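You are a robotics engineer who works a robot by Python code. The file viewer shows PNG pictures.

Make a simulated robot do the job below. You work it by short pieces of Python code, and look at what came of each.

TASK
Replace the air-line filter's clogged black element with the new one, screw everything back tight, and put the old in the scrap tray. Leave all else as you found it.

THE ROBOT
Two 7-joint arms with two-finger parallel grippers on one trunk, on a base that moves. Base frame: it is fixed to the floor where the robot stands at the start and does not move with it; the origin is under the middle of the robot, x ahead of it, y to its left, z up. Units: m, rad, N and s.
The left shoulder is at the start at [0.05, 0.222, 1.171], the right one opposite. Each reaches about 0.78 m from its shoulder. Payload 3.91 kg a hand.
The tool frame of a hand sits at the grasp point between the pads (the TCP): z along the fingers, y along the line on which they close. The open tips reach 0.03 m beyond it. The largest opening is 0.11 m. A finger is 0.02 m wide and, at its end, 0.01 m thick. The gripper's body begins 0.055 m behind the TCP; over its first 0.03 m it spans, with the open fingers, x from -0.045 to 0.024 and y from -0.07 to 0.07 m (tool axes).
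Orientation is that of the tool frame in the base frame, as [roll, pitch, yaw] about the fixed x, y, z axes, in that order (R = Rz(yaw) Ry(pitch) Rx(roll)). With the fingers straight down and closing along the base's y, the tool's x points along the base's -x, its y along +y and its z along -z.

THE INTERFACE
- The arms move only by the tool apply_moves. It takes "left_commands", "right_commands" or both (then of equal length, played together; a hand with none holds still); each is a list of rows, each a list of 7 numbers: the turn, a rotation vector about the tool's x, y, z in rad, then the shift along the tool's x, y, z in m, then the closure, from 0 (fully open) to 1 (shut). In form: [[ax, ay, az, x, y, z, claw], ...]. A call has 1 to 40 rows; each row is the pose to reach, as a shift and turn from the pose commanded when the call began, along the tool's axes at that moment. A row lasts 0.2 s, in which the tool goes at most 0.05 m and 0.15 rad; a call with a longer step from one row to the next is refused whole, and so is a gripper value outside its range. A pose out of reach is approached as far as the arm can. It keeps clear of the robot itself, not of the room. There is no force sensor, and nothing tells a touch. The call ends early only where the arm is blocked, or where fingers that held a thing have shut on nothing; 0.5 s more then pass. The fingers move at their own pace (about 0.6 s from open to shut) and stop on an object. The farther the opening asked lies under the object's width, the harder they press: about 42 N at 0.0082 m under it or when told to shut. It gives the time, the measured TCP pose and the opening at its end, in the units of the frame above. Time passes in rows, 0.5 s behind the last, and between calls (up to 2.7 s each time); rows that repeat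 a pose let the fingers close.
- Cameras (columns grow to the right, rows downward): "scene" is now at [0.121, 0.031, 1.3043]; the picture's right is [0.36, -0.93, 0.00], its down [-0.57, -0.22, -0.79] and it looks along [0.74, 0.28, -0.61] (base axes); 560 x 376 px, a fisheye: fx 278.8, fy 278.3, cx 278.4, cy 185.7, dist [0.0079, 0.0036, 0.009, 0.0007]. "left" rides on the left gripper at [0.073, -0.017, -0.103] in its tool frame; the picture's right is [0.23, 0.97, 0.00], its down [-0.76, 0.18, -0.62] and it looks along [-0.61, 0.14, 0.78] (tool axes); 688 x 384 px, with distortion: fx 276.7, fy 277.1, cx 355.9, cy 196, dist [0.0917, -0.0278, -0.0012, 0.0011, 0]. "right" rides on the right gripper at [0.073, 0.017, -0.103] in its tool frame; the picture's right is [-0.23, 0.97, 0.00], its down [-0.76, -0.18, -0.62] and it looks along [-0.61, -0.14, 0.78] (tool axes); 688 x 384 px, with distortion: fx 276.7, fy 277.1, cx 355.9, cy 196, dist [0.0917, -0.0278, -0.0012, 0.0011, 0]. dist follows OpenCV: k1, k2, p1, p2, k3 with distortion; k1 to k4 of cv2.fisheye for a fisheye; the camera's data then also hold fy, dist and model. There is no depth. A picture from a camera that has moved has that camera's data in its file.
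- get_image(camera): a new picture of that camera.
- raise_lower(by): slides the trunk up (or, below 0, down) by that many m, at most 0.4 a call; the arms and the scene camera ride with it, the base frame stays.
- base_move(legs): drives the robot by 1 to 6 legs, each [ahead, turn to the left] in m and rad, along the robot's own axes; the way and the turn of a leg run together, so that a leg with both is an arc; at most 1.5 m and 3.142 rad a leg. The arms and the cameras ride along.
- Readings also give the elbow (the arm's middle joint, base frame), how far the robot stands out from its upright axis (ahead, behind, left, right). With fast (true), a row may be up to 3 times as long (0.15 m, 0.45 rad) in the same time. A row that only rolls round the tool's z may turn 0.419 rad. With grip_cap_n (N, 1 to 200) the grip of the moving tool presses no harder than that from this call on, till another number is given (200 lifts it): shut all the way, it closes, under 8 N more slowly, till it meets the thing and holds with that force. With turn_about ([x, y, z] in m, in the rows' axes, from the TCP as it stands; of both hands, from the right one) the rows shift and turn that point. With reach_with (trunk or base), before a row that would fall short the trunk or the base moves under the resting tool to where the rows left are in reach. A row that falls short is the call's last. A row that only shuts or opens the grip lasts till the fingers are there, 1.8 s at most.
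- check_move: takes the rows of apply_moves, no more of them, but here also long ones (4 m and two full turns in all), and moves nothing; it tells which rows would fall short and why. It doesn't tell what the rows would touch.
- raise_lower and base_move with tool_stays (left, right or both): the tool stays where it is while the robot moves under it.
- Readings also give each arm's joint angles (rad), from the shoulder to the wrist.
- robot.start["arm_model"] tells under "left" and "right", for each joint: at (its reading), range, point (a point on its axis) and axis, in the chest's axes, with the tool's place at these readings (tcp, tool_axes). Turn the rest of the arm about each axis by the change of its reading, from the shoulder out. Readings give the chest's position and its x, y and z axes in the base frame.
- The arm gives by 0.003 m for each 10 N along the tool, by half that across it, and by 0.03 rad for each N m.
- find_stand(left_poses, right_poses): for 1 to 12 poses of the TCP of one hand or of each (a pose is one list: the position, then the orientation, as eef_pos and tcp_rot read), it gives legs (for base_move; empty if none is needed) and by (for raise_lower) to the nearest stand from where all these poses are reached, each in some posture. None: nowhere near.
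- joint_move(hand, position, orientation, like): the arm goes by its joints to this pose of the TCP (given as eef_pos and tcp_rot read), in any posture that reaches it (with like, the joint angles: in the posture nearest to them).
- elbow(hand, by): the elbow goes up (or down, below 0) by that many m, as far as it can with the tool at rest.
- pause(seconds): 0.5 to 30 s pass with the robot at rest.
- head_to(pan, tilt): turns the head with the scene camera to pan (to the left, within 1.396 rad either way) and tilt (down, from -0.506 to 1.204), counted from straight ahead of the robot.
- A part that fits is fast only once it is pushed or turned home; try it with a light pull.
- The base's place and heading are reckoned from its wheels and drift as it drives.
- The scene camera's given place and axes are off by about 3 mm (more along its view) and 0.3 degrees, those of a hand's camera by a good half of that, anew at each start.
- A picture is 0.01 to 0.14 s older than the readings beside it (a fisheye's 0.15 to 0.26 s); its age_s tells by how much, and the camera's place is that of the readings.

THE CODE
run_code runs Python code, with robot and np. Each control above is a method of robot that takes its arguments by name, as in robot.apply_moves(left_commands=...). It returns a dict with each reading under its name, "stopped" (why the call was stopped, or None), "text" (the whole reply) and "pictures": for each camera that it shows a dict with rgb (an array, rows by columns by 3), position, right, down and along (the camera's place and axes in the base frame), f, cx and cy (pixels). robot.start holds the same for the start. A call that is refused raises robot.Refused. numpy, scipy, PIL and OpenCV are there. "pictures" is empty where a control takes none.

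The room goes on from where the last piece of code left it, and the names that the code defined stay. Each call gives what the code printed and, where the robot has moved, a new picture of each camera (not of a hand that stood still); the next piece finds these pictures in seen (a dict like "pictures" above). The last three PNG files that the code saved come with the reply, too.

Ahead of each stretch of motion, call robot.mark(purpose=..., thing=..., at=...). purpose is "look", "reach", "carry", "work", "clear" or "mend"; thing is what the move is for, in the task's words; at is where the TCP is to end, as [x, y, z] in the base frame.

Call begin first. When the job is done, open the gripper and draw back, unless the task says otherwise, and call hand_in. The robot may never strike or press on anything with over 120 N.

Request:
begin()

```text
The code runs in /workdir/runs/start0.
time: 0.0
left_eef_pos: [0.4125, 0.371, 1.0959]
left_tcp_rot: [-3.14, -0.001, -3.14]
left_grip_width: 0.11
left_joint angles: [-0.497, 2.11, 0.543, 1.744, 2.03, -1.473, 0.424]
left_elbow: [0.1442, 0.474, 1.3039]
right_eef_pos: [0.4019, -0.0313, 1.2185]
right_tcp_rot: [3.14, 0.001, -3.141]
right_grip_width: 0.11
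right_joint angles: [1.932, 0.248, -1.241, 1.443, -1.243, 2.011, -1.813]
right_elbow: [0.3227, -0.2775, 1.2788]
trunk travel left (down, up): [-0.413, 0.07]
robot x, y, heading: [0.0011, -0.0013, 0.0]
stands out: [0.457, 0.293, 0.544, 0.345]
chest position: [-0.0012, 0.0002, 1.1704]
chest axes: [[1.0, 0.0, 0.0], [0.0, 1.0, 0.0], [0.0, 0.0, 1.0]]
head pan, tilt: [0.367, 0.653]
at 0 s; pictures: scene, right, left
```

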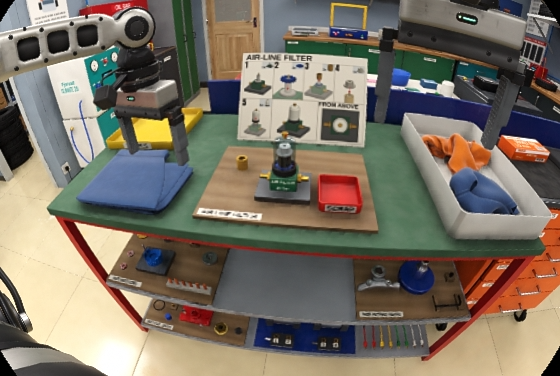

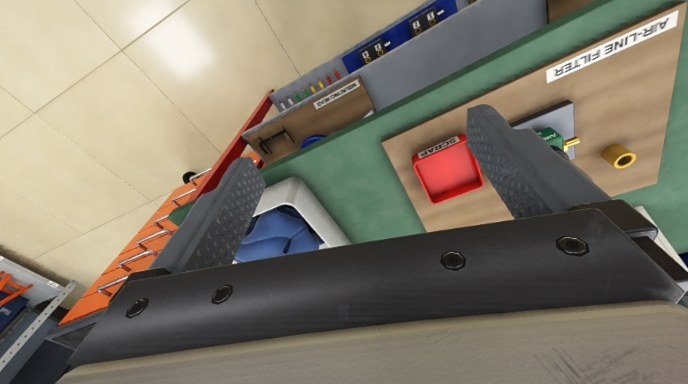

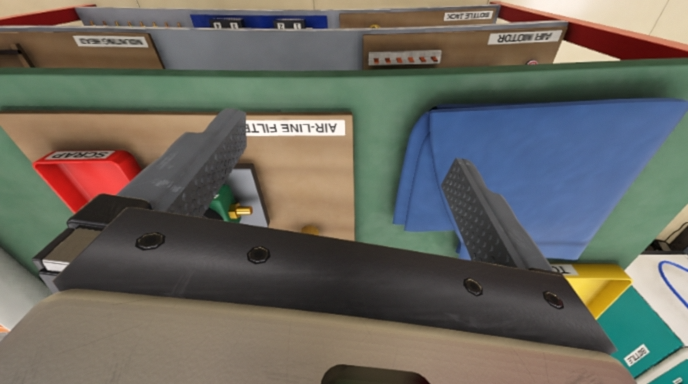

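```python
from PIL import Image
import cv2
print(robot.start.keys())
print(robot.start['arm_model'])
p=robot.get_image(camera='scene')['pictures']['scene']
print({k:v for k,v in p.items() if k!='rgb'})
def crop(p,x0,y0,x1,y1,s,name):
    im=Image.fromarray(p['rgb']).crop((x0,y0,x1,y1)).resize(((x1-x0)*s,(y1-y0)*s),Image.BICUBIC); im.save(name)
crop(p,230,45,375,150,8,'a.png')
crop(p,190,125,385,240,6,'b.png')
```

```text
dict_keys(['stopped', 'text', 'time', 'left_eef_pos', 'left_tcp_rot', 'left_grip_width', 'left_joint angles', 'left_elbow', 'right_eef_pos', 'right_tcp_rot', 'right_grip_width', 'right_joint angles', 'right_elbow', 'trunk travel left (down, up)', 'robot x, y, heading', 'stands out', 'chest position', 'chest axes', 'head pan, tilt', 'pictures', 'arm_model'])
{'left': {'at': [-0.49794, 2.11028, 0.5428, 1.74289, 2.02947, -1.47358, 0.42412], 'range': [[-1.15192, 2.96706], [-0.40143, 2.56563], [-2.56563, 2.56563], [0.03491, 2.51327], [-2.86234, 2.86234], [-2.00713, 2.00713], [-3.00197, 3.00197]], 'point': [[0.05, 0.1578, 0.0], [0.05, 0.2222, 0.0], [0.0719, 0.2988, 0.0403], [0.1423, 0.4723, 0.1339], [0.2341, 0.4506, 0.1338], [0.4118, 0.3707, 0.1149], [0.4119, 0.3707, 0.0599]], 'axis': [[0.0, -1.0, 0.0], [0.8785, 0.0, -0.4777], [-0.2454, -0.858, -0.4513], [0.1028, 0.4398, -0.8922], [-0.9077, 0.4084, 0.0967], [-0.4103, -0.9119, -0.0005], [-0.0006, -0.0003, 1.0]], 'slides': [False, False, False, False, False, False, False], 'tcp': [0.412, 0.3707, -0.0751], 'tool_axes': [[-1.0, -0.0012, -0.0006], [-0.0012, 1.0, 0.0003], [0.0006, 0.0003, -1.0]]}, 'right': {'at': [1.93208, 0.24836, -1.24093, 1.44374, -1.2432, 2.00992, -1.81305], 'range': [[-1.15192, 2.96706], [-0.40143, 2.56563], [-2.56563, 2.56563], [0.03491, 2.51327], [-2.86234, 2.86234], [-2.00713, 2.00713], [-3.00197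, 3.00197]], 'point': [[0.05, -0.1578, 0.0], [0.05, -0.2222, 0.0], [0.131, -0.2442, 0.0306], [0.3219, -0.277, 0.1097], [0.3596, -0.2033, 0.1547], [0.4022, -0.0312, 0.2381], [0.4022, -0.0312, 0.1831]], 'axis': [[0.0, -1.0, 0.0], [0.3535, 0.0, -0.9354], [0.9067, -0.2458, 0.3427], [-0.409, -0.314, 0.8568], [0.2171, 0.8785, 0.4256], [-0.9708, 0.2399, 0.0001], [0.0, 0.0004, -1.0]], 'slides': [False, False, False, False, False, False, False], 'tcp': [0.4022, -0.0312, 0.0481], 'tool_axes': [[-1.0, -0.0001, 0.0], [-0.0001, 1.0, 0.0004], [0.0, 0.0004, -1.0]]}}
{'position': array([0.121 , 0.031 , 1.3043]), 'right': array([ 0.3576, -0.9339,  0.    ]), 'down': array([-0.5675, -0.2173, -0.7941]), 'along': array([ 0.7416,  0.284 , -0.6077]), 'f': 278.8, 'cx': 278.4, 'cy': 185.7, 'fy': 278.3, 'dist': array([0.0079, 0.0036, 0.009 , 0.0007]), 'model': 'fisheye', 'age_s': 0.203}
at 0 s; pictures: a.png, b.png
```

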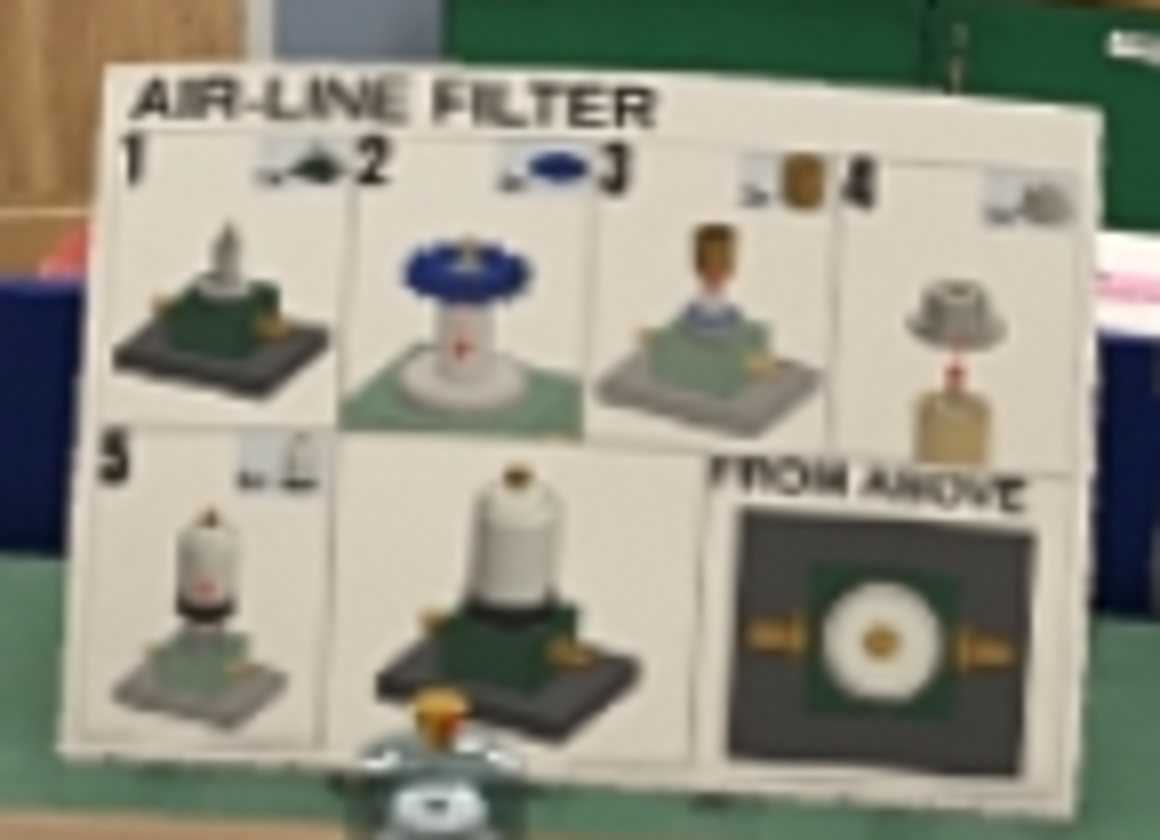

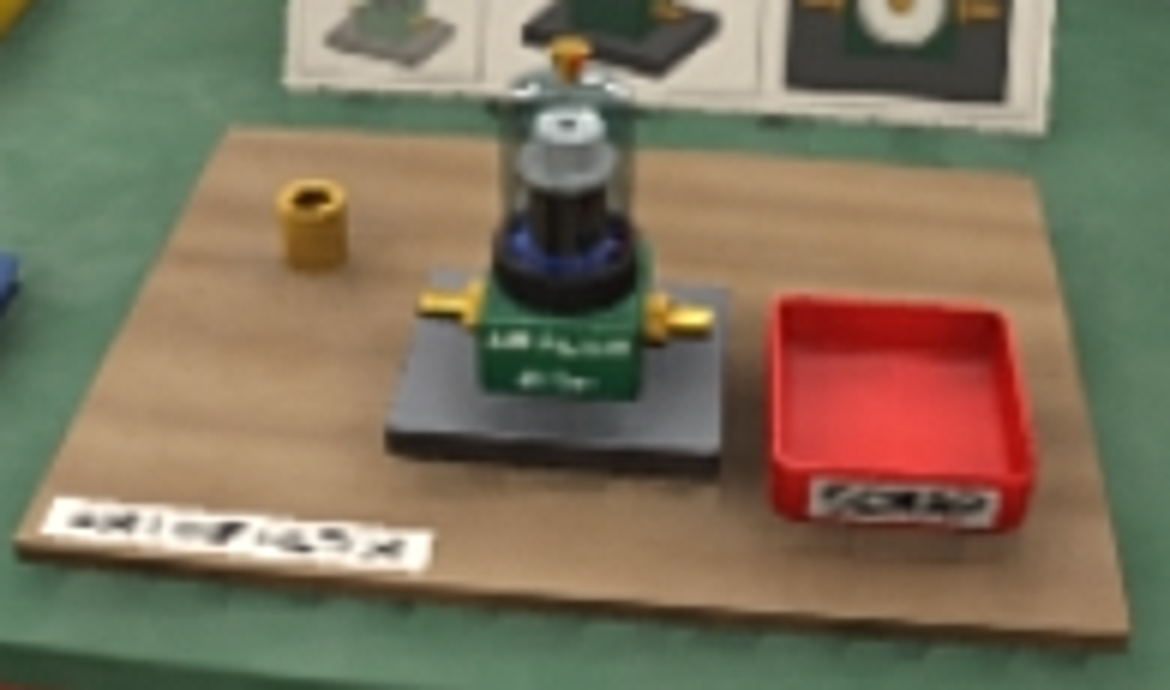

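```python
from scipy.spatial.transform import Rotation as Rot
from scipy.optimize import least_squares
def K(p): return np.array([[p['f'],0,p['cx']],[0,p.get('fy',p['f']),p['cy']],[0,0,1.]])
def Rc(p): return np.array([p['right'],p['down'],p['along']])
def ray(p,u,v):
    pt=np.array([[[u,v]]],float)
    if p.get('model')=='fisheye': n=cv2.fisheye.undistortPoints(pt,K(p),np.array(p['dist'],float))[0,0]
    else: n=cv2.undistortPointsIter(pt,K(p),np.array(p['dist'],float),None,None,(3,100,1e-9))[0,0]
    d=Rc(p).T@np.array([n[0],n[1],1]); return np.array(p['position']),d/np.linalg.norm(d)
def proj(p,X):
    X=np.atleast_2d(np.array(X,float)); c=(X-p['position'])@Rc(p).T
    if p.get('model')=='fisheye': uv=cv2.fisheye.projectPoints(c[:,None,:],np.zeros(3),np.zeros(3),K(p),np.array(p['dist'],float))[0]
    else: uv=cv2.projectPoints(c[:,None,:],np.zeros(3),np.zeros(3),K(p),np.array(p['dist'],float))[0]
    return uv[:,0,:]
def onz(p,u,v,z):
    o,d=ray(p,u,v); return o+d*(z-o[2])/d[2]
def tri(obs):
    A=np.zeros((3,3));b=np.zeros(3);rs=[ray(*o) for o in obs]
    for o,d in rs:
        M=np.eye(3)-np.outer(d,d);A+=M;b+=M@o
    X=np.linalg.solve(A,b); return X,[round(float(np.linalg.norm(np.cross(X-o,d))),4) for o,d in rs]
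from PIL import ImageDraw
def crop(p,x0,y0,x1,y1,s,name,pts=None,grid=10):
    im=Image.fromarray(p['rgb']).crop((x0,y0,x1,y1)).resize(((x1-x0)*s,(y1-y0)*s),Image.BICUBIC)
    d=ImageDraw.Draw(im)
    if grid:
        for x in range((x0//grid+1)*grid,x1,grid):
            X=(x-x0+.5)*s; d.line([X,0,X,8],fill='cyan'); d.text((X+2,8),str(x),fill='cyan')
        for y in range((y0//grid+1)*grid,y1,grid):
            Y=(y-y0+.5)*s; d.line([0,Y,8,Y],fill='cyan'); d.text((10,Y-5),str(y),fill='cyan')
    if pts is not None:
        for u,v in pts:
            X=(u-x0+.5)*s;Y=(v-y0+.5)*s; d.ellipse([X-1.2,Y-1.2,X+1.2,Y+1.2],fill='magenta')
    im.save(name)
np.set_printoptions(precision=4,suppress=True)
S0=p; R0=robot.start['pictures']['right']; L0=robot.start['pictures']['left']
crop(R0,370,0,688,240,4,'a.png',grid=20)
crop(L0,0,90,380,260,4,'b.png',grid=20)
crop(S0,230,125,330,215,12,'c.png')
```

```text
at 0 s; pictures: a.png, b.png, c.png
```

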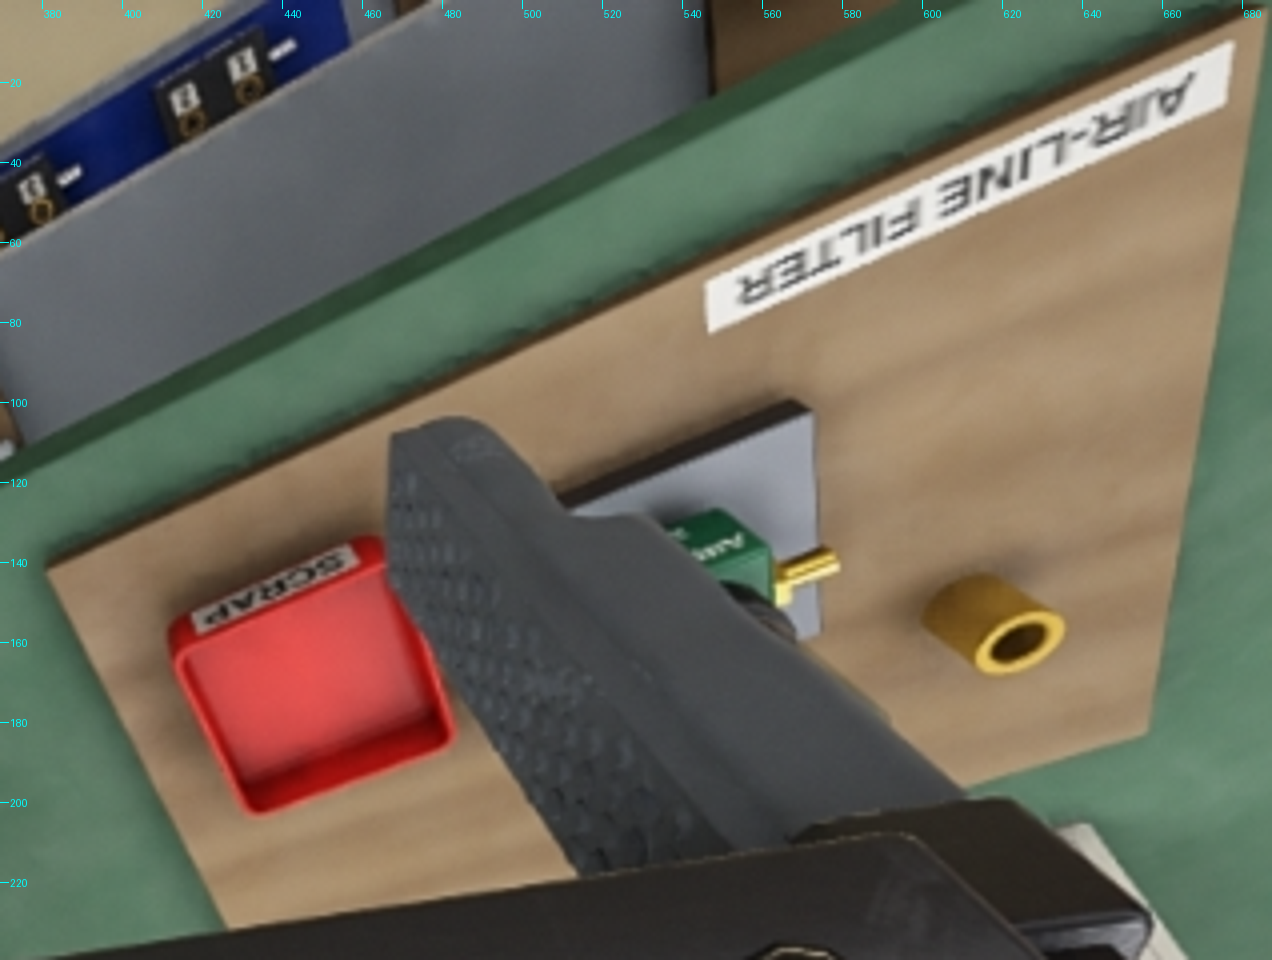

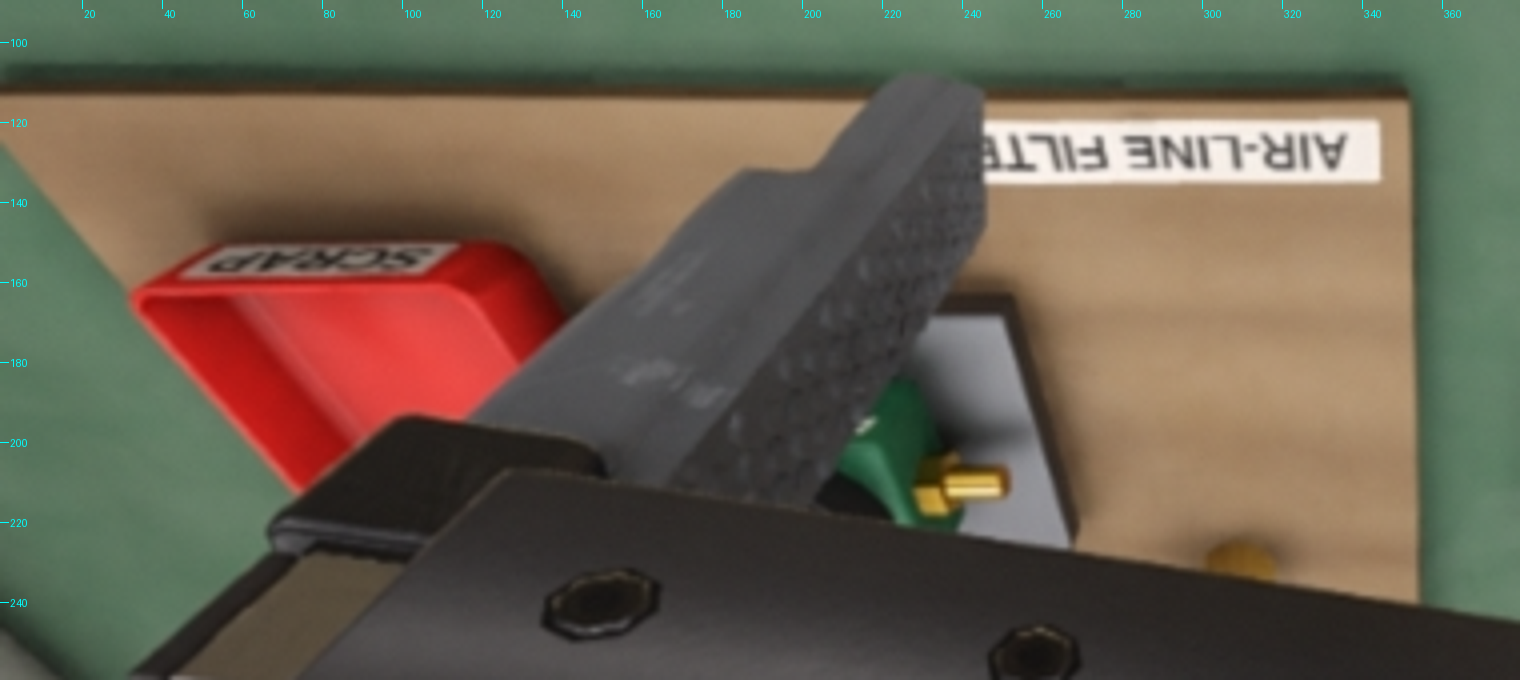

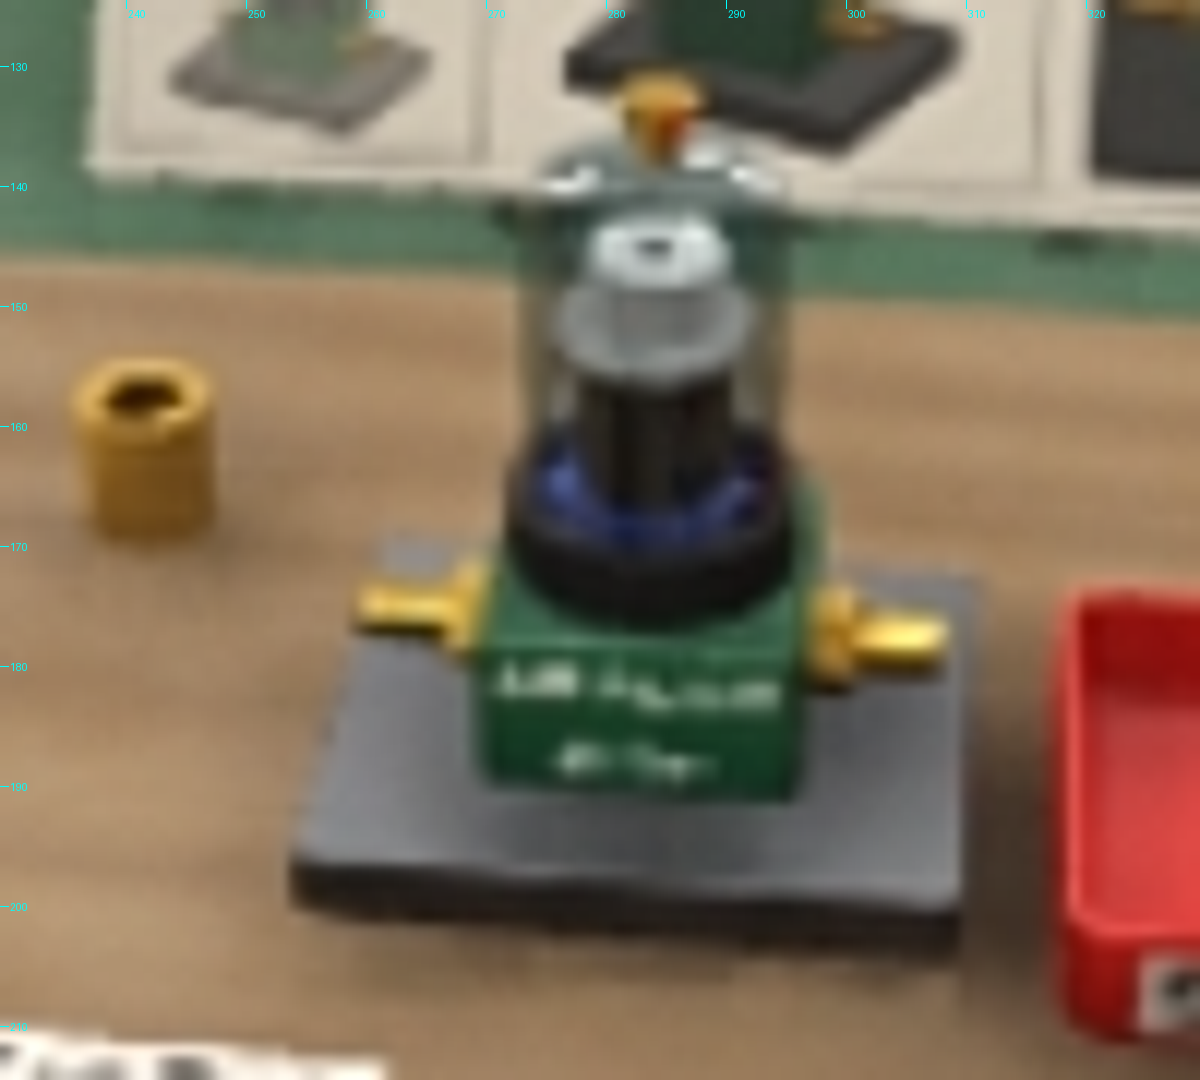

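```python
def A(x,y): return (R0,370+x/4-.5,y/4-.5)
def B(x,y): return (L0,x/4-.5,90+y/4-.5)
def C(x,y): return (S0,230+x/12-.5,125+y/12-.5)
def D(x,y): return (S0,190+x/6-.5,125+y/6-.5)
print('board near-left',tri([A(1268,8),B(1410,100),D(14,543)]))
print('board near-right',tri([A(47,572),D(1128,630)]))
print('board far-left',tri([A(1148,732),D(230,128)]))
print('label near-left',tri([A(1234,42),B(1380,121),D(38,532)]))
print('label far-left',tri([A(1226,102),B(1380,181),D(56,498)]))
print('plate near-left top',tri([A(812,413),B(1003,316),C(294,858)]))
print('plate near-left bot',tri([A(793,399),B(1012,296),C(294,902)]))
print('plate far-left top',tri([A(821,633),C(380,540)]))
print('port left tip',tri([A(836,560),B(1008,482),C(358,610)]))
print('new el top',tri([A(1019,641),C(143,397)]))
print('green near-left top',tri([A(770,548),C(474,635)]))
print('green near-left bot',tri([A(720,510),B(905,378),C(484,785)]))
```

```text
board near-left (array([0.4682, 0.3785, 0.8775]), [0.002, 0.0011, 0.0023])
board near-right (array([ 0.5609, -0.024 ,  0.8887]), [0.002, 0.002])
board far-left (array([0.7571, 0.4408, 0.8922]), [0.0007, 0.0007])
label near-left (array([0.4756, 0.3711, 0.8793]), [0.0018, 0.0012, 0.0018])
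label far-left (array([0.4936, 0.3747, 0.8807]), [0.0022, 0.0016, 0.0022])
plate near-left top (array([0.5645, 0.2648, 0.8931]), [0.0022, 0.0011, 0.0031])
plate near-left bot (array([0.5633, 0.2645, 0.8823]), [0.0021, 0.0012, 0.0028])
plate far-left top (array([0.6584, 0.2847, 0.9039]), [0.0008, 0.0008])
port left tip (array([0.6163, 0.2729, 0.9155]), [0.0018, 0.001, 0.0027])
new el top (array([0.6648, 0.3434, 0.9237]), [0.0007, 0.0007])
green near-left top (array([0.5867, 0.2326, 0.9406]), [0.001, 0.001])
green near-left bot (array([0.5927, 0.2361, 0.8992]), [0.0023, 0.0008, 0.0028])
at 0 s; pictures: none, as the robot has not moved
```

```python
for n,pt in [('plate nl',C(294,858)),('plate nr',C(962,905)),('plate fr',C(978,574)),('plate fl',C(380,540)),('green nl',C(484,785)),('green nr',C(795,802))]:
    print(n,onz(*pt,0.897))
print('ports',onz(*C(358,610),.918),onz(*C(948,640),.918))
ax=(onz(*C(358,610),.918)+onz(*C(948,640),.918))/2; print(ax)
def hgt(p,u,v,xy):
    o,d=ray(p,u,v); t=np.dot(np.array(xy[:2])-o[:2],d[:2])/np.dot(d[:2],d[:2]); return o+t*d
for n,pt in [('drain top',C(661,90)),('drain bot',C(660,145)),('nut top',C(655,246)),('flange',C(655,320)),('bowl L',C(518,300)),('bowl R',C(793,300)),('ring L',C(503,510)),('ring R',C(795,510)),('nut L',C(588,250)),('nut R',C(728,250)),('fl L',C(556,320)),('fl R',C(752,320)),('el L',C(576,420)),('el R',C(732,420))]:
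    print(n,hgt(*pt,ax))
for n,pt in [('tray nl',D(772,462)),('tray nr',D(1036,478)),('tray fr',D(1008,305)),('tray fl',D(775,295))]: print(n,onz(*pt,0.915))
for n,pt in [('board nl',D(14,543)),('nr',D(1128,630)),('fr',D(1032,178)),('fl',D(230,128)),('card l',D(285,88)),('card r',D(1045,132))]: print(n,onz(*pt,0.885))
```

```text
plate nl [0.5615 0.2598 0.897 ]
plate nr [0.5938 0.1363 0.897 ]
plate fr [0.7012 0.1631 0.897 ]
plate fl [0.667  0.2882 0.897 ]
green nl [0.5955 0.2344 0.897 ]
green nr [0.6123 0.1756 0.897 ]
ports [0.6144 0.269  0.918 ] [0.6468 0.1557 0.918 ]
[0.6306 0.2123 0.918 ]
drain top [0.6307 0.212  1.0362]
drain bot [0.6307 0.212  1.025 ]
nut top [0.6305 0.2126 1.004 ]
flange [0.6305 0.2125 0.9881]
bowl L [0.6208 0.2361 0.9928]
bowl R [0.638  0.188  0.9936]
ring L [0.6194 0.2392 0.946 ]
ring R [0.6385 0.1861 0.9468]
nut L [0.6261 0.2242 1.0031]
nut R [0.6347 0.1999 1.0035]
fl L [0.6237 0.2297 0.9882]
fl R [0.636  0.1952 0.9888]
el L [0.6252 0.2263 0.966 ]
el R [0.6351 0.1983 0.9665]
tray nl [0.5743 0.1129 0.915 ]
tray nr [0.5994 0.019  0.915 ]
tray fr [0.706  0.0445 0.915 ]
tray fl [0.6769 0.138  0.915 ]
board nl [0.4619 0.3697 0.885 ]
nr [ 0.5642 -0.0264  0.885 ]
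fr [0.8693 0.0485 0.885 ]
fl [0.7674 0.447  0.885 ]
card l [0.8165 0.4407 0.885 ]
card r [0.9213 0.0473 0.885 ]
at 0 s; pictures: none, as the robot has not moved
```

```python
crop(S0,30,190,560,376,3,'a.png',grid=20)
for uv in [(50,209),(150,231),(280,247),(420,254),(540,252)]: print(onz(S0,*uv,0.876))
for uv in [(10,74),(340,77),(680,64)]: print('L',onz(L0,*uv,0.876))
dn=[np.pi,0,np.pi]
r=robot.find_stand(left_poses=[[.63,.212,.97]+dn,[.63,.212,1.10]+dn,[.665,.343,.91]+dn,[.665,.343,1.05]+dn,[.635,.09,.93]+dn,[.56,.33,.95]+dn],right_poses=[[.63,.212,1.0]+dn,[.63,.212,1.08]+dn])
print(r['text'])
```

```text
[0.3077 0.8015 0.876 ]
[0.3859 0.4389 0.876 ]
[0.4573 0.1564 0.876 ]
[ 0.5304 -0.1275  0.876 ]
[ 0.6222 -0.4844  0.876 ]
L [0.5152 0.0222 0.876 ]
L [0.4319 0.3572 0.876 ]
L [0.3463 0.6961 0.876 ]
legs: [[0.0, 0.785], [0.2121, 0.0], [0.0, -0.785]]
by: 0.0
at 0 s; pictures: scene, a.png
```

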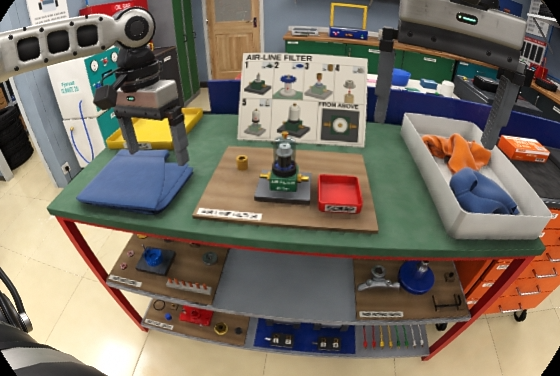

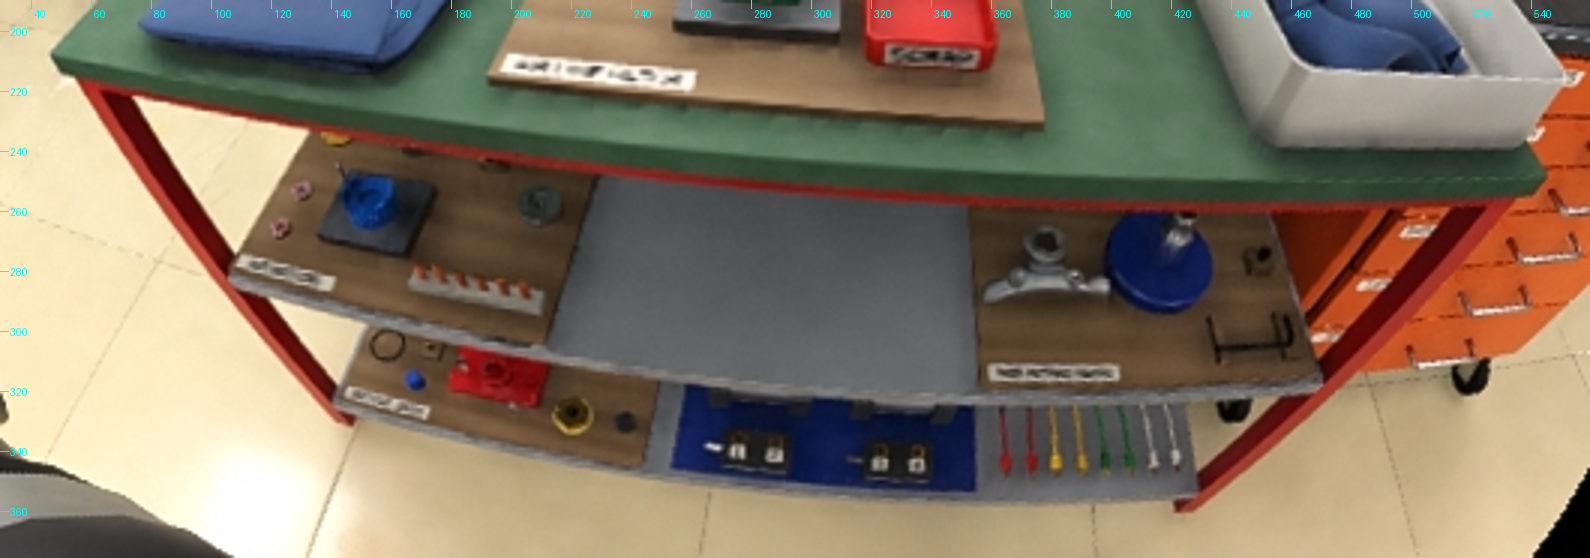

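```python
AM=robot.start['arm_model']
def fk(h,q,full=False):
    m=AM[h]; R=np.eye(3); t=np.zeros(3); pts=[]
    for i in range(7):
        a=np.array(m['axis'][i]);a/=np.linalg.norm(a);pp=np.array(m['point'][i]); pts.append(R@pp+t)
        Ri=Rot.from_rotvec(a*(q[i]-m['at'][i])).as_matrix()
        t=R@(pp-Ri@pp)+t; R=R@Ri
    T=R@np.array(m['tcp'])+t; Rt=R@np.array(m['tool_axes']).T
    return (T,Rt,pts) if full else (T,Rt)
def Rdown(yaw): return Rot.from_euler('z',yaw).as_matrix()@np.diag([-1.,1,-1])
def ik(h,P,R,q0,w=0.002):
    rg=np.array(AM[h]['range']); q0=np.clip(q0,rg[:,0]+1e-4,rg[:,1]-1e-4)
    def f(q):
        T,Rt=fk(h,q); return np.r_[T-P,0.2*Rot.from_matrix(Rt@R.T).as_rotvec(),w*(q-q0)[:6]]
    s=least_squares(f,q0,bounds=(rg[:,0],rg[:,1])); return s.x,np.linalg.norm(s.fun[:6])
for leg in [(0.14,0.25),(0.15,0.3),(0.16,0.33)]:
    d,th=leg; pos=np.array([d/th*np.sin(th),d/th*(1-np.cos(th)),1.17]); Rb=Rot.from_euler('z',th).as_matrix()
    print(leg,pos)
    for h,n,P in [('left','filter',[.63,.212,.97]),('left','filter hi',[.63,.212,1.09]),('left','new',[.665,.343,.915]),('left','new hi',[.665,.343,1.04]),('left','tray',[.635,.09,.93]),('right','filter',[.63,.212,1.0]),('right','filter',[.63,.212,1.08])]:
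        Pl=Rb.T@(np.array(P)-pos); q,e=ik(h,Pl,Rdown(0),np.array(robot.start[h+'_joint angles']))
        print(' ',h,n,Pl,q.round(2),round(e,4),fk(h,q,True)[2][3].round(2))
```

```text
(0.14, 0.25) [0.1385 0.0174 1.17  ]
  left filter [ 0.5243  0.067  -0.2   ] [-1.15  2.57  1.02  1.71  1.87 -0.97  0.99] 0.082 [0.29 0.37 0.1 ]
  left filter hi [ 0.5243  0.067  -0.08  ] [-1.15  2.57  1.33  1.6   1.9  -1.33  0.98] 0.0677 [0.29 0.37 0.1 ]
  left new [ 0.5906  0.1852 -0.255 ] [-1.15  2.57  0.74  1.48  2.01 -0.84  0.64] 0.0764 [0.29 0.37 0.09]
  left new hi [ 0.5906  0.1852 -0.13  ] [-1.15  2.57  1.07  1.31  1.97 -1.26  0.62] 0.0478 [0.29 0.37 0.1 ]
  left tray [ 0.499  -0.0525 -0.24  ] [-1.15  2.57  1.    1.91  1.77 -0.73  1.21] 0.1606 [0.29 0.37 0.1 ]
  right filter [ 0.5243  0.067  -0.17  ] [ 1.6  -0.16 -1.55  0.79 -1.56  1.61 -2.19] 0.0 [ 0.34 -0.16  0.01]
  right filter [ 0.5243  0.067  -0.09  ] [ 1.75 -0.2  -1.49  0.69 -1.5   1.73 -2.24] 0.0001 [ 0.33 -0.14  0.05]
(0.15, 0.3) [0.1478 0.0223 1.17  ]
  left filter [ 0.5168  0.0387 -0.2   ] [-1.15  2.57  1.04  1.76  1.85 -0.94  1.05] 0.0957 [0.29 0.37 0.1 ]
  left filter hi [ 0.5168  0.0387 -0.08  ] [-1.15  2.57  1.34  1.65  1.9  -1.28  1.04] 0.0812 [0.29 0.37 0.1 ]
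  left new [ 0.5889  0.1535 -0.255 ] [-1.15  2.57  0.78  1.53  1.97 -0.82  0.72] 0.0883 [0.29 0.37 0.09]
  left new hi [ 0.5889  0.1535 -0.13  ] [-1.15  2.57  1.1   1.38  1.95 -1.22  0.69] 0.0597 [0.29 0.37 0.1 ]
  left tray [ 0.4855 -0.0793 -0.24  ] [-1.15  2.57  1.02  1.96  1.75 -0.7   1.27] 0.1752 [0.29 0.37 0.1 ]
  right filter [ 0.5168  0.0387 -0.17  ] [ 1.6  -0.03 -1.54  0.98 -1.57  1.61 -2.13] 0.0 [ 0.35 -0.19  0.01]
  right filter [ 0.5168  0.0387 -0.09  ] [ 1.73 -0.06 -1.47  0.91 -1.5   1.74 -2.16] 0.0 [ 0.34 -0.19  0.05]
(0.16, 0.33) [0.1571 0.0262 1.17  ]
  left filter [ 0.5076  0.0226 -0.2   ] [-1.15  2.57  1.05  1.8   1.84 -0.92  1.1 ] 0.1021 [0.29 0.37 0.1 ]
  left filter hi [ 0.5076  0.0226 -0.08  ] [-1.15  2.57  1.35  1.69  1.9  -1.25  1.08] 0.0874 [0.29 0.37 0.1 ]
  left new [ 0.5832  0.1352 -0.255 ] [-1.15  2.57  0.8   1.57  1.94 -0.81  0.77] 0.0931 [0.29 0.37 0.09]
  left new hi [ 0.5832  0.1352 -0.13  ] [-1.15  2.57  1.12  1.42  1.94 -1.21  0.74] 0.0645 [0.29 0.37 0.1 ]
  left tray [ 0.4728 -0.0945 -0.24  ] [-1.15  2.57  1.03  1.99  1.74 -0.69  1.3 ] 0.1824 [0.29 0.37 0.1 ]
  right filter [ 0.5076  0.0226 -0.17  ] [ 1.59  0.05 -1.53  1.11 -1.57  1.62 -2.09] 0.0 [ 0.35 -0.22  0.01]
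  right filter [ 0.5076  0.0226 -0.09  ] [ 1.73  0.02 -1.46  1.04 -1.49  1.75 -2.11] 0.0 [ 0.34 -0.21  0.05]
at 0 s; pictures: none, as the robot has not moved
```

```python
robot.mark(purpose='look',thing='air-line filter',at=[0.4019,-0.0313,1.2185])
r=robot.head_to(pan=0.1,tilt=0.92); print(r['text'])
```

```text
time: 1.2
left_eef_pos: [0.4125, 0.371, 1.0959]
left_tcp_rot: [-3.14, -0.001, -3.14]
left_grip_width: 0.11
left_joint angles: [-0.497, 2.11, 0.543, 1.744, 2.03, -1.473, 0.424]
left_elbow: [0.1442, 0.474, 1.3039]
right_eef_pos: [0.4019, -0.0313, 1.2185]
right_tcp_rot: [3.14, 0.001, -3.141]
right_grip_width: 0.11
right_joint angles: [1.932, 0.248, -1.241, 1.443, -1.243, 2.011, -1.813]
right_elbow: [0.3227, -0.2775, 1.2788]
trunk travel left (down, up): [-0.413, 0.07]
robot x, y, heading: [0.0011, -0.0013, 0.0]
stands out: [0.457, 0.293, 0.544, 0.345]
chest position: [-0.0012, 0.0002, 1.1704]
chest axes: [[1.0, 0.0, 0.0], [0.0, 1.0, 0.0], [0.0, 0.0, 1.0]]
head pan, tilt: [0.098, 0.92]
at 1 s; pictures: scene
```

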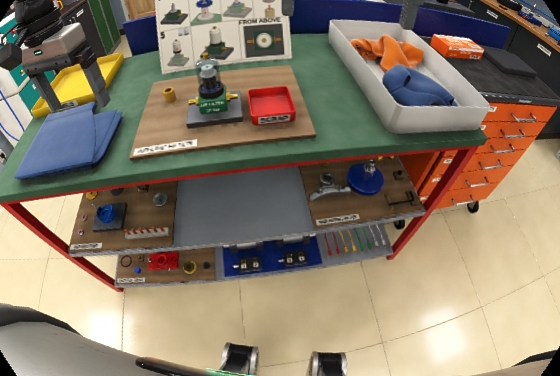

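```python
S1=seen['scene']; print(S1['position'])
for n,uv,z in [('wheel l',(240,343),0.08),('wheel r',(329,351),.08),('leg l',(121,292),0),('leg r',(388,259),0)]:
    X=onz(S1,*uv,z); print(n,X,X[0]*.97+X[1]*.242)
```

```text
[0.1141 0.0073 1.2827]
wheel l [0.1992 0.1744 0.08  ] 0.23545791115040487
wheel r [ 0.1979 -0.1925  0.08  ] 0.14536092408162832
leg l [ 0.3296  0.8328 -0.    ] 0.5212951399356569
leg r [ 0.6698 -0.5028  0.    ] 0.527990039065324
at 1 s; pictures: none, as the robot has not moved
```

```python
robot.mark(purpose='reach',thing='air-line filter',at=[0.56,0.12,1.2185])
r=robot.base_move(legs=[[0.17,0.31]]); print(r['text'])
```

```text
time: 3.0
left_eef_pos: [0.4421, 0.5087, 1.0952]
left_tcp_rot: [3.142, -0.002, -2.818]
left_grip_width: 0.11
left_joint angles: [-0.497, 2.11, 0.543, 1.744, 2.03, -1.473, 0.424]
left_elbow: [0.1543, 0.517, 1.3062]
right_eef_pos: [0.5595, 0.124, 1.2185]
right_tcp_rot: [-3.14, 0.0, -2.821]
right_grip_width: 0.11
right_joint angles: [1.932, 0.248, -1.241, 1.443, -1.244, 2.011, -1.813]
right_elbow: [0.5632, -0.1329, 1.2788]
trunk travel left (down, up): [-0.413, 0.07]
robot x, y, heading: [0.1671, 0.0255, 0.323]
stands out: [0.457, 0.293, 0.544, 0.345]
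chest position: [0.1682, 0.0277, 1.1708]
chest axes: [[0.9489, 0.3155, -0.0003], [-0.3155, 0.9489, -0.0002], [0.0002, 0.0003, 1.0]]
head pan, tilt: [0.098, 0.92]
at 3 s; pictures: scene, right, left
```

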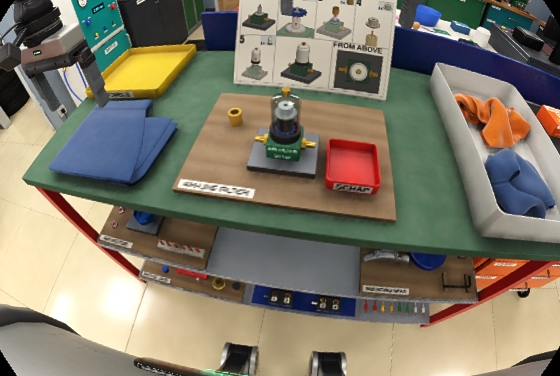

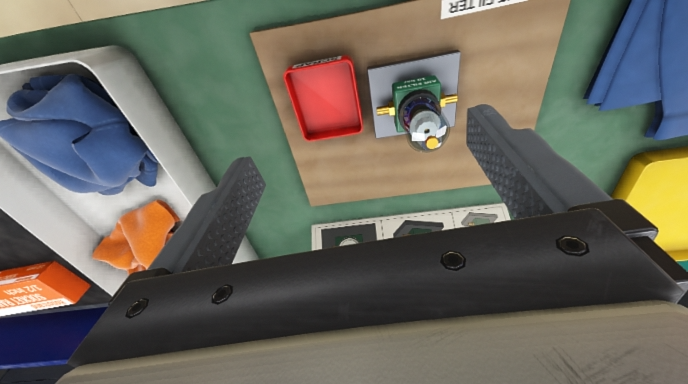

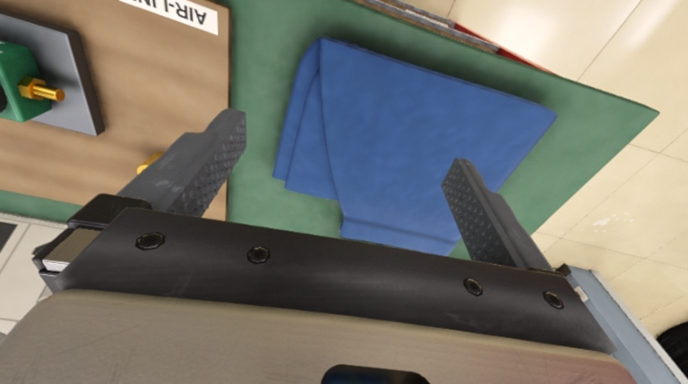

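```python
S2=seen['scene'];R2=seen['right'];L2=seen['left']; st=r
crop(S2,220,80,330,185,11,'a.png')
crop(R2,360,40,480,160,10,'b.png')
crop(S2,228,0,398,102,8,'c.png',grid=0)
```

```text
at 3 s; pictures: a.png, b.png, c.png
```

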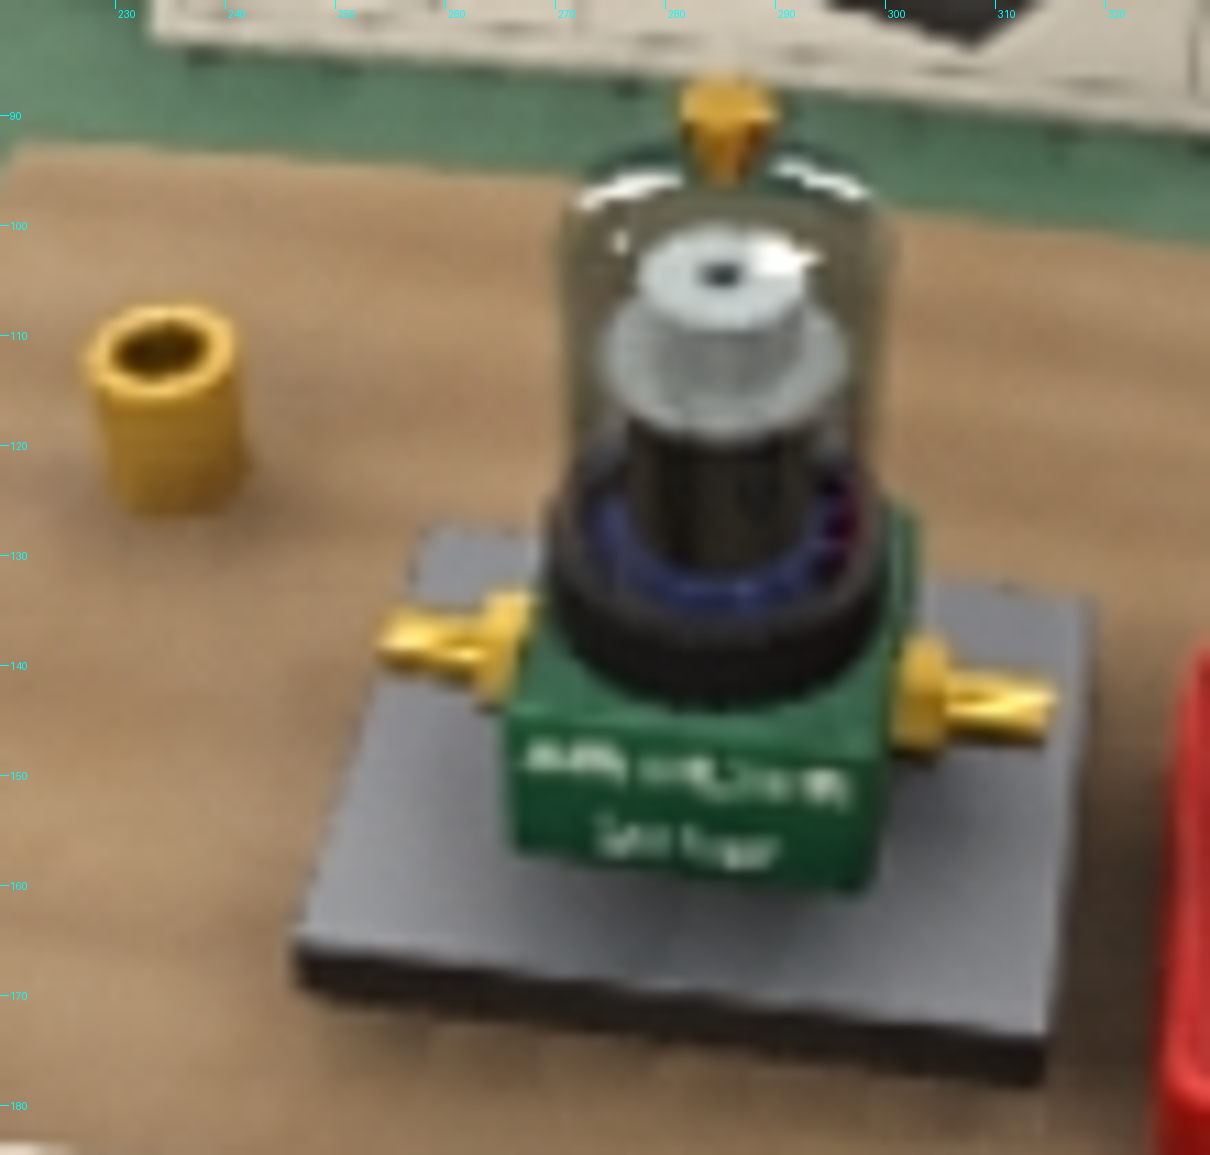

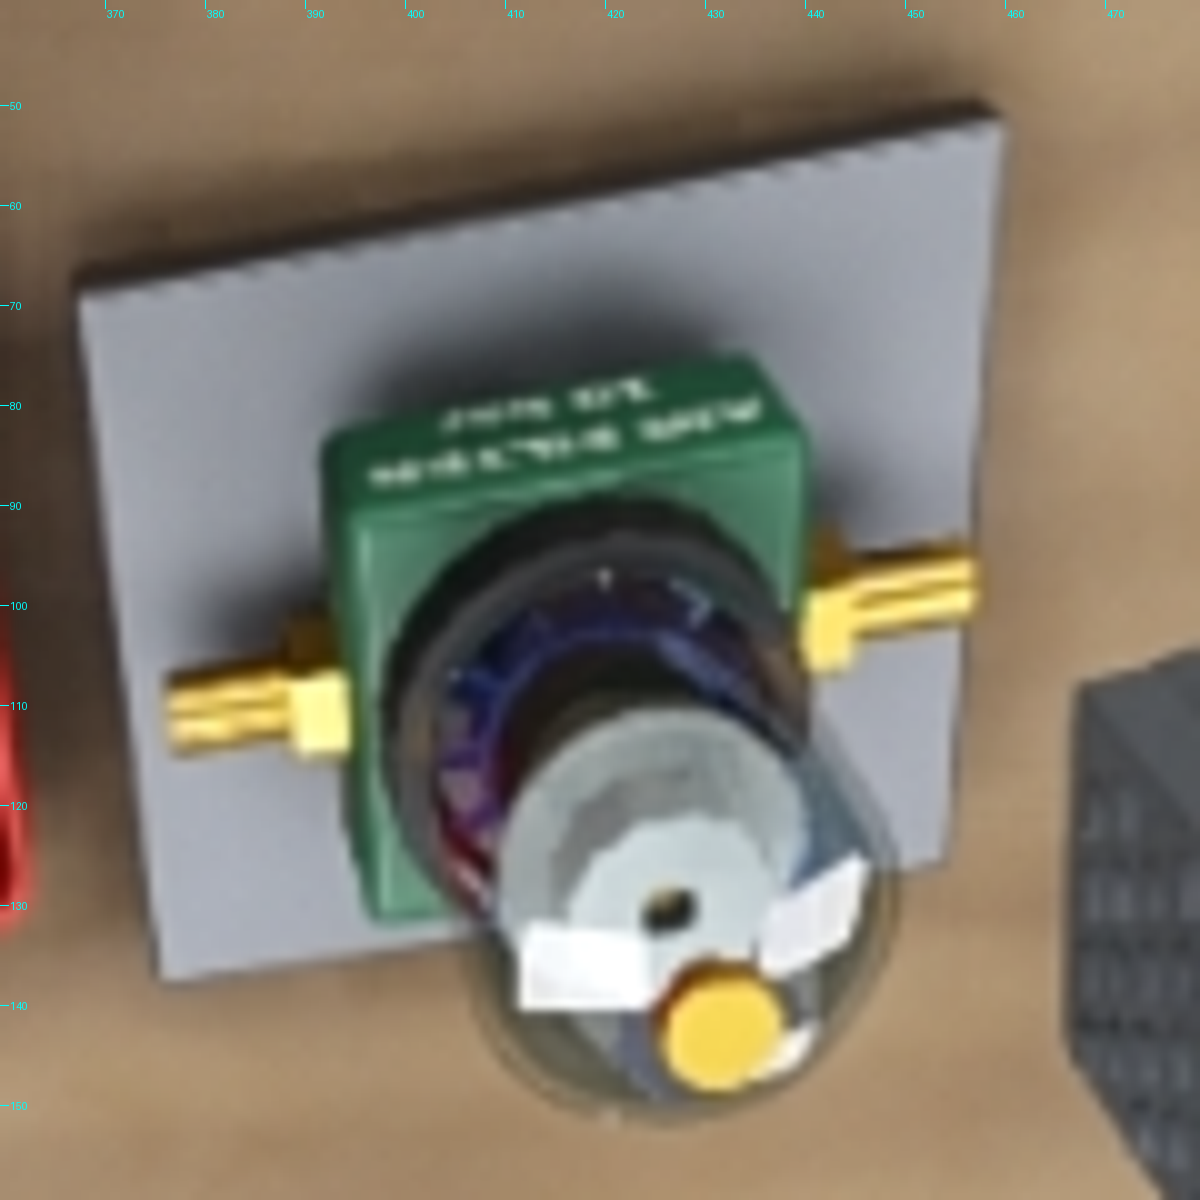

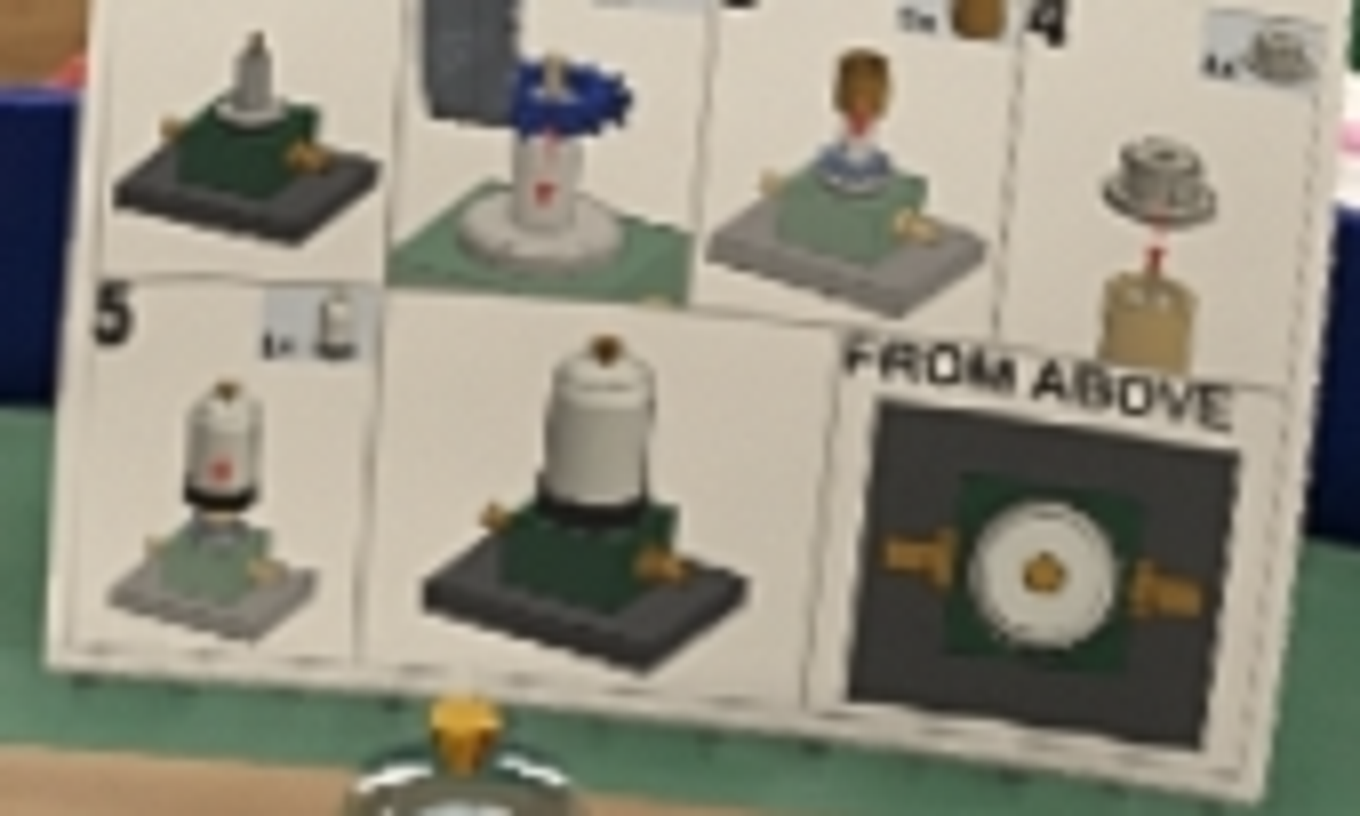

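```python
def A(x,y): return (S2,220+x/11-.5,80+y/11-.5)
def B(x,y): return (R2,360+x/10-.5,40+y/10-.5)
for n,a,b in [('drain top',A(728,102),B(724,1033)),('nut hole',A(721,274),B(669,910)),('plate nl',A(293,940),B(1006,119)),('nr',A(1049,1037),B(78,297)),('fr',A(1098,598),B(161,981)),('fl',A(425,525),B(946,861)),('port l',A(378,641),B(978,580)),('port r',A(1055,712),B(168,718)),('green nl top',A(505,707),B(808,440)),('green nr top',A(885,757),B(352,512))]:
    print(n,tri([a,b]))
print(onz(*A(162,350),0.92))
def to_chest(st,P,R):
    Cx=np.array(st['chest axes']).T; return Cx.T@(np.array(P)-st['chest position']),Cx.T@R
for z in (1.0,1.1):
    q,e=ik('right',*to_chest(st,[.63,.212,z],Rdown(0.323)),np.array(st['right_joint angles'])); print(q,e)
q,e=ik('right',*to_chest(st,[.63,.212,1.0],Rdown(0.0)),np.array(st['right_joint angles'])); print(q,e)
```

```text
drain top (array([0.628 , 0.2158, 1.0363]), [0.0011, 0.0011])
nut hole (array([0.6282, 0.2161, 1.0045]), [0.0008, 0.0008])
plate nl (array([0.5613, 0.2642, 0.8979]), [0.0012, 0.0012])
nr (array([0.5931, 0.1416, 0.8974]), [0.0018, 0.0018])
fr (array([0.6931, 0.1672, 0.9028]), [0.0019, 0.0019])
fl (array([0.6631, 0.2901, 0.9003]), [0.0007, 0.0007])
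port l (array([0.6144, 0.2738, 0.9175]), [0.0008, 0.0008])
port r (array([0.6425, 0.1602, 0.9206]), [0.0019, 0.0019])
green nl top (array([0.5932, 0.2387, 0.934 ]), [0.0012, 0.0012])
green nr top (array([0.6072, 0.179 , 0.9343]), [0.0024, 0.0024])
[0.6703 0.3495 0.92  ]
[ 1.587   0.0536 -1.5269  1.1542 -1.5742  1.6179 -2.0427] 1.3391923650193686e-05
[ 1.7587  0.016  -1.4408  1.0568 -1.4701  1.7772 -2.08  ] 1.8569198057846864e-05
[ 1.587   0.0536 -1.5269  1.1541 -1.5742  1.6179 -1.7198] 1.339497387518179e-05
at 3 s; pictures: none, as the robot has not moved
```

```python
def Rof(st,h): return Rot.from_euler('xyz',st[h+'_tcp_rot']).as_matrix()
def yaw_of(R): return np.arctan2(-R[1,0],-R[0,0])
CMD={h:dict(P=np.array(st[h+'_eef_pos'],float),R=Rof(st,h),yaw=yaw_of(Rof(st,h)),w=0.11) for h in('left','right')}
LOG=[]
def claw(w): return float(np.clip(1-w/0.11,0,1))
def mkrows(h,poses):
    c=CMD[h]; rows=[]
    for P,yaw,w in poses:
        if c.get('flat'): rv=np.array([0,0,-(yaw-c['yaw'])])
        else: rv=Rot.from_matrix(c['R'].T@Rdown(yaw)).as_rotvec()
        rows.append([*map(float,rv),*map(float,c['R'].T@(np.array(P)-c['P'])),claw(w)])
    return rows
def commit(h,poses,rows):
    c=CMD[h]; c['R']=c['R']@Rot.from_rotvec(rows[-1][:3]).as_matrix(); c['P']=np.array(poses[-1][0],float); c['yaw']=poses[-1][1]; c['w']=poses[-1][2]
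def report(h,r):
    c=CMD[h]; d=np.array(r[h+'_eef_pos'])-c['P']; dr=Rot.from_matrix(Rof(r,h)@c['R'].T).as_rotvec()
    print(h,'t',r['time'],'stopped',r['stopped'],'pos',r[h+'_eef_pos'],'err mm',(d*1000).round(1),'rot err',dr.round(3),'w',r[h+'_grip_width'],'yaw',round(c['yaw'],3),'q',r[h+'_joint angles'],'trunk',r['trunk travel left (down, up)'])
    LOG.append((h,c['P'].copy(),c['yaw'],d,dr,r[h+'_grip_width']))
def run(h,poses,**kw):
    global st
    rows=mkrows(h,poses); r=robot.apply_moves(**{h+'_commands':rows},**kw); commit(h,poses,rows); st=r; report(h,r); return r
def prof(n):
    if n<=2: return np.arange(1,n+1)/n
    v=np.ones(n); v[0]=v[-1]=0.5
    return np.cumsum(v)/v.sum()
def seg(a,b,v=0.035,om=0.39,n=None):
    P0,y0,w0=a;P1,y1,w1=b;P0=np.array(P0,float);P1=np.array(P1,float)
    if n is None:
        k=max(np.linalg.norm(P1-P0)/v,abs(y1-y0)/om); n=int(np.ceil(k))+(1 if k>1 else 0); n=max(n,1)
    return [(P0+(P1-P0)*s,y0+(y1-y0)*s,w0+(w1-w0)*s) for s in prof(n)]
def cur(h): c=CMD[h]; return (c['P'].copy(),c['yaw'],c['w'])
CMD['right']['flat']=True
robot.mark(purpose='reach',thing='filter bowl',at=[0.628,0.216,0.998])
r=run('right',seg(cur('right'),([0.628,0.216,1.11],-1.45,0.095)))
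print(r['pictures'].keys())
```

```text
Traceback (most recent call last):
  File "code12", line 35, in <module>
    r=run('right',seg(cur('right'),([0.628,0.216,1.11],-1.45,0.095)))
  File "code12", line 22, in run
    rows=mkrows(h,poses); r=robot.apply_moves(**{h+'_commands':rows},**kw); commit(h,poses,rows); st=r; report(h,r); return r
                            ~~~~~~~~~~~~~~~~~^^^^^^^^^^^^^^^^^^^^^^^^^^^^^
Refused: row 1 steps farther than a row can; nothing moved
at 3 s; pictures: scene
```

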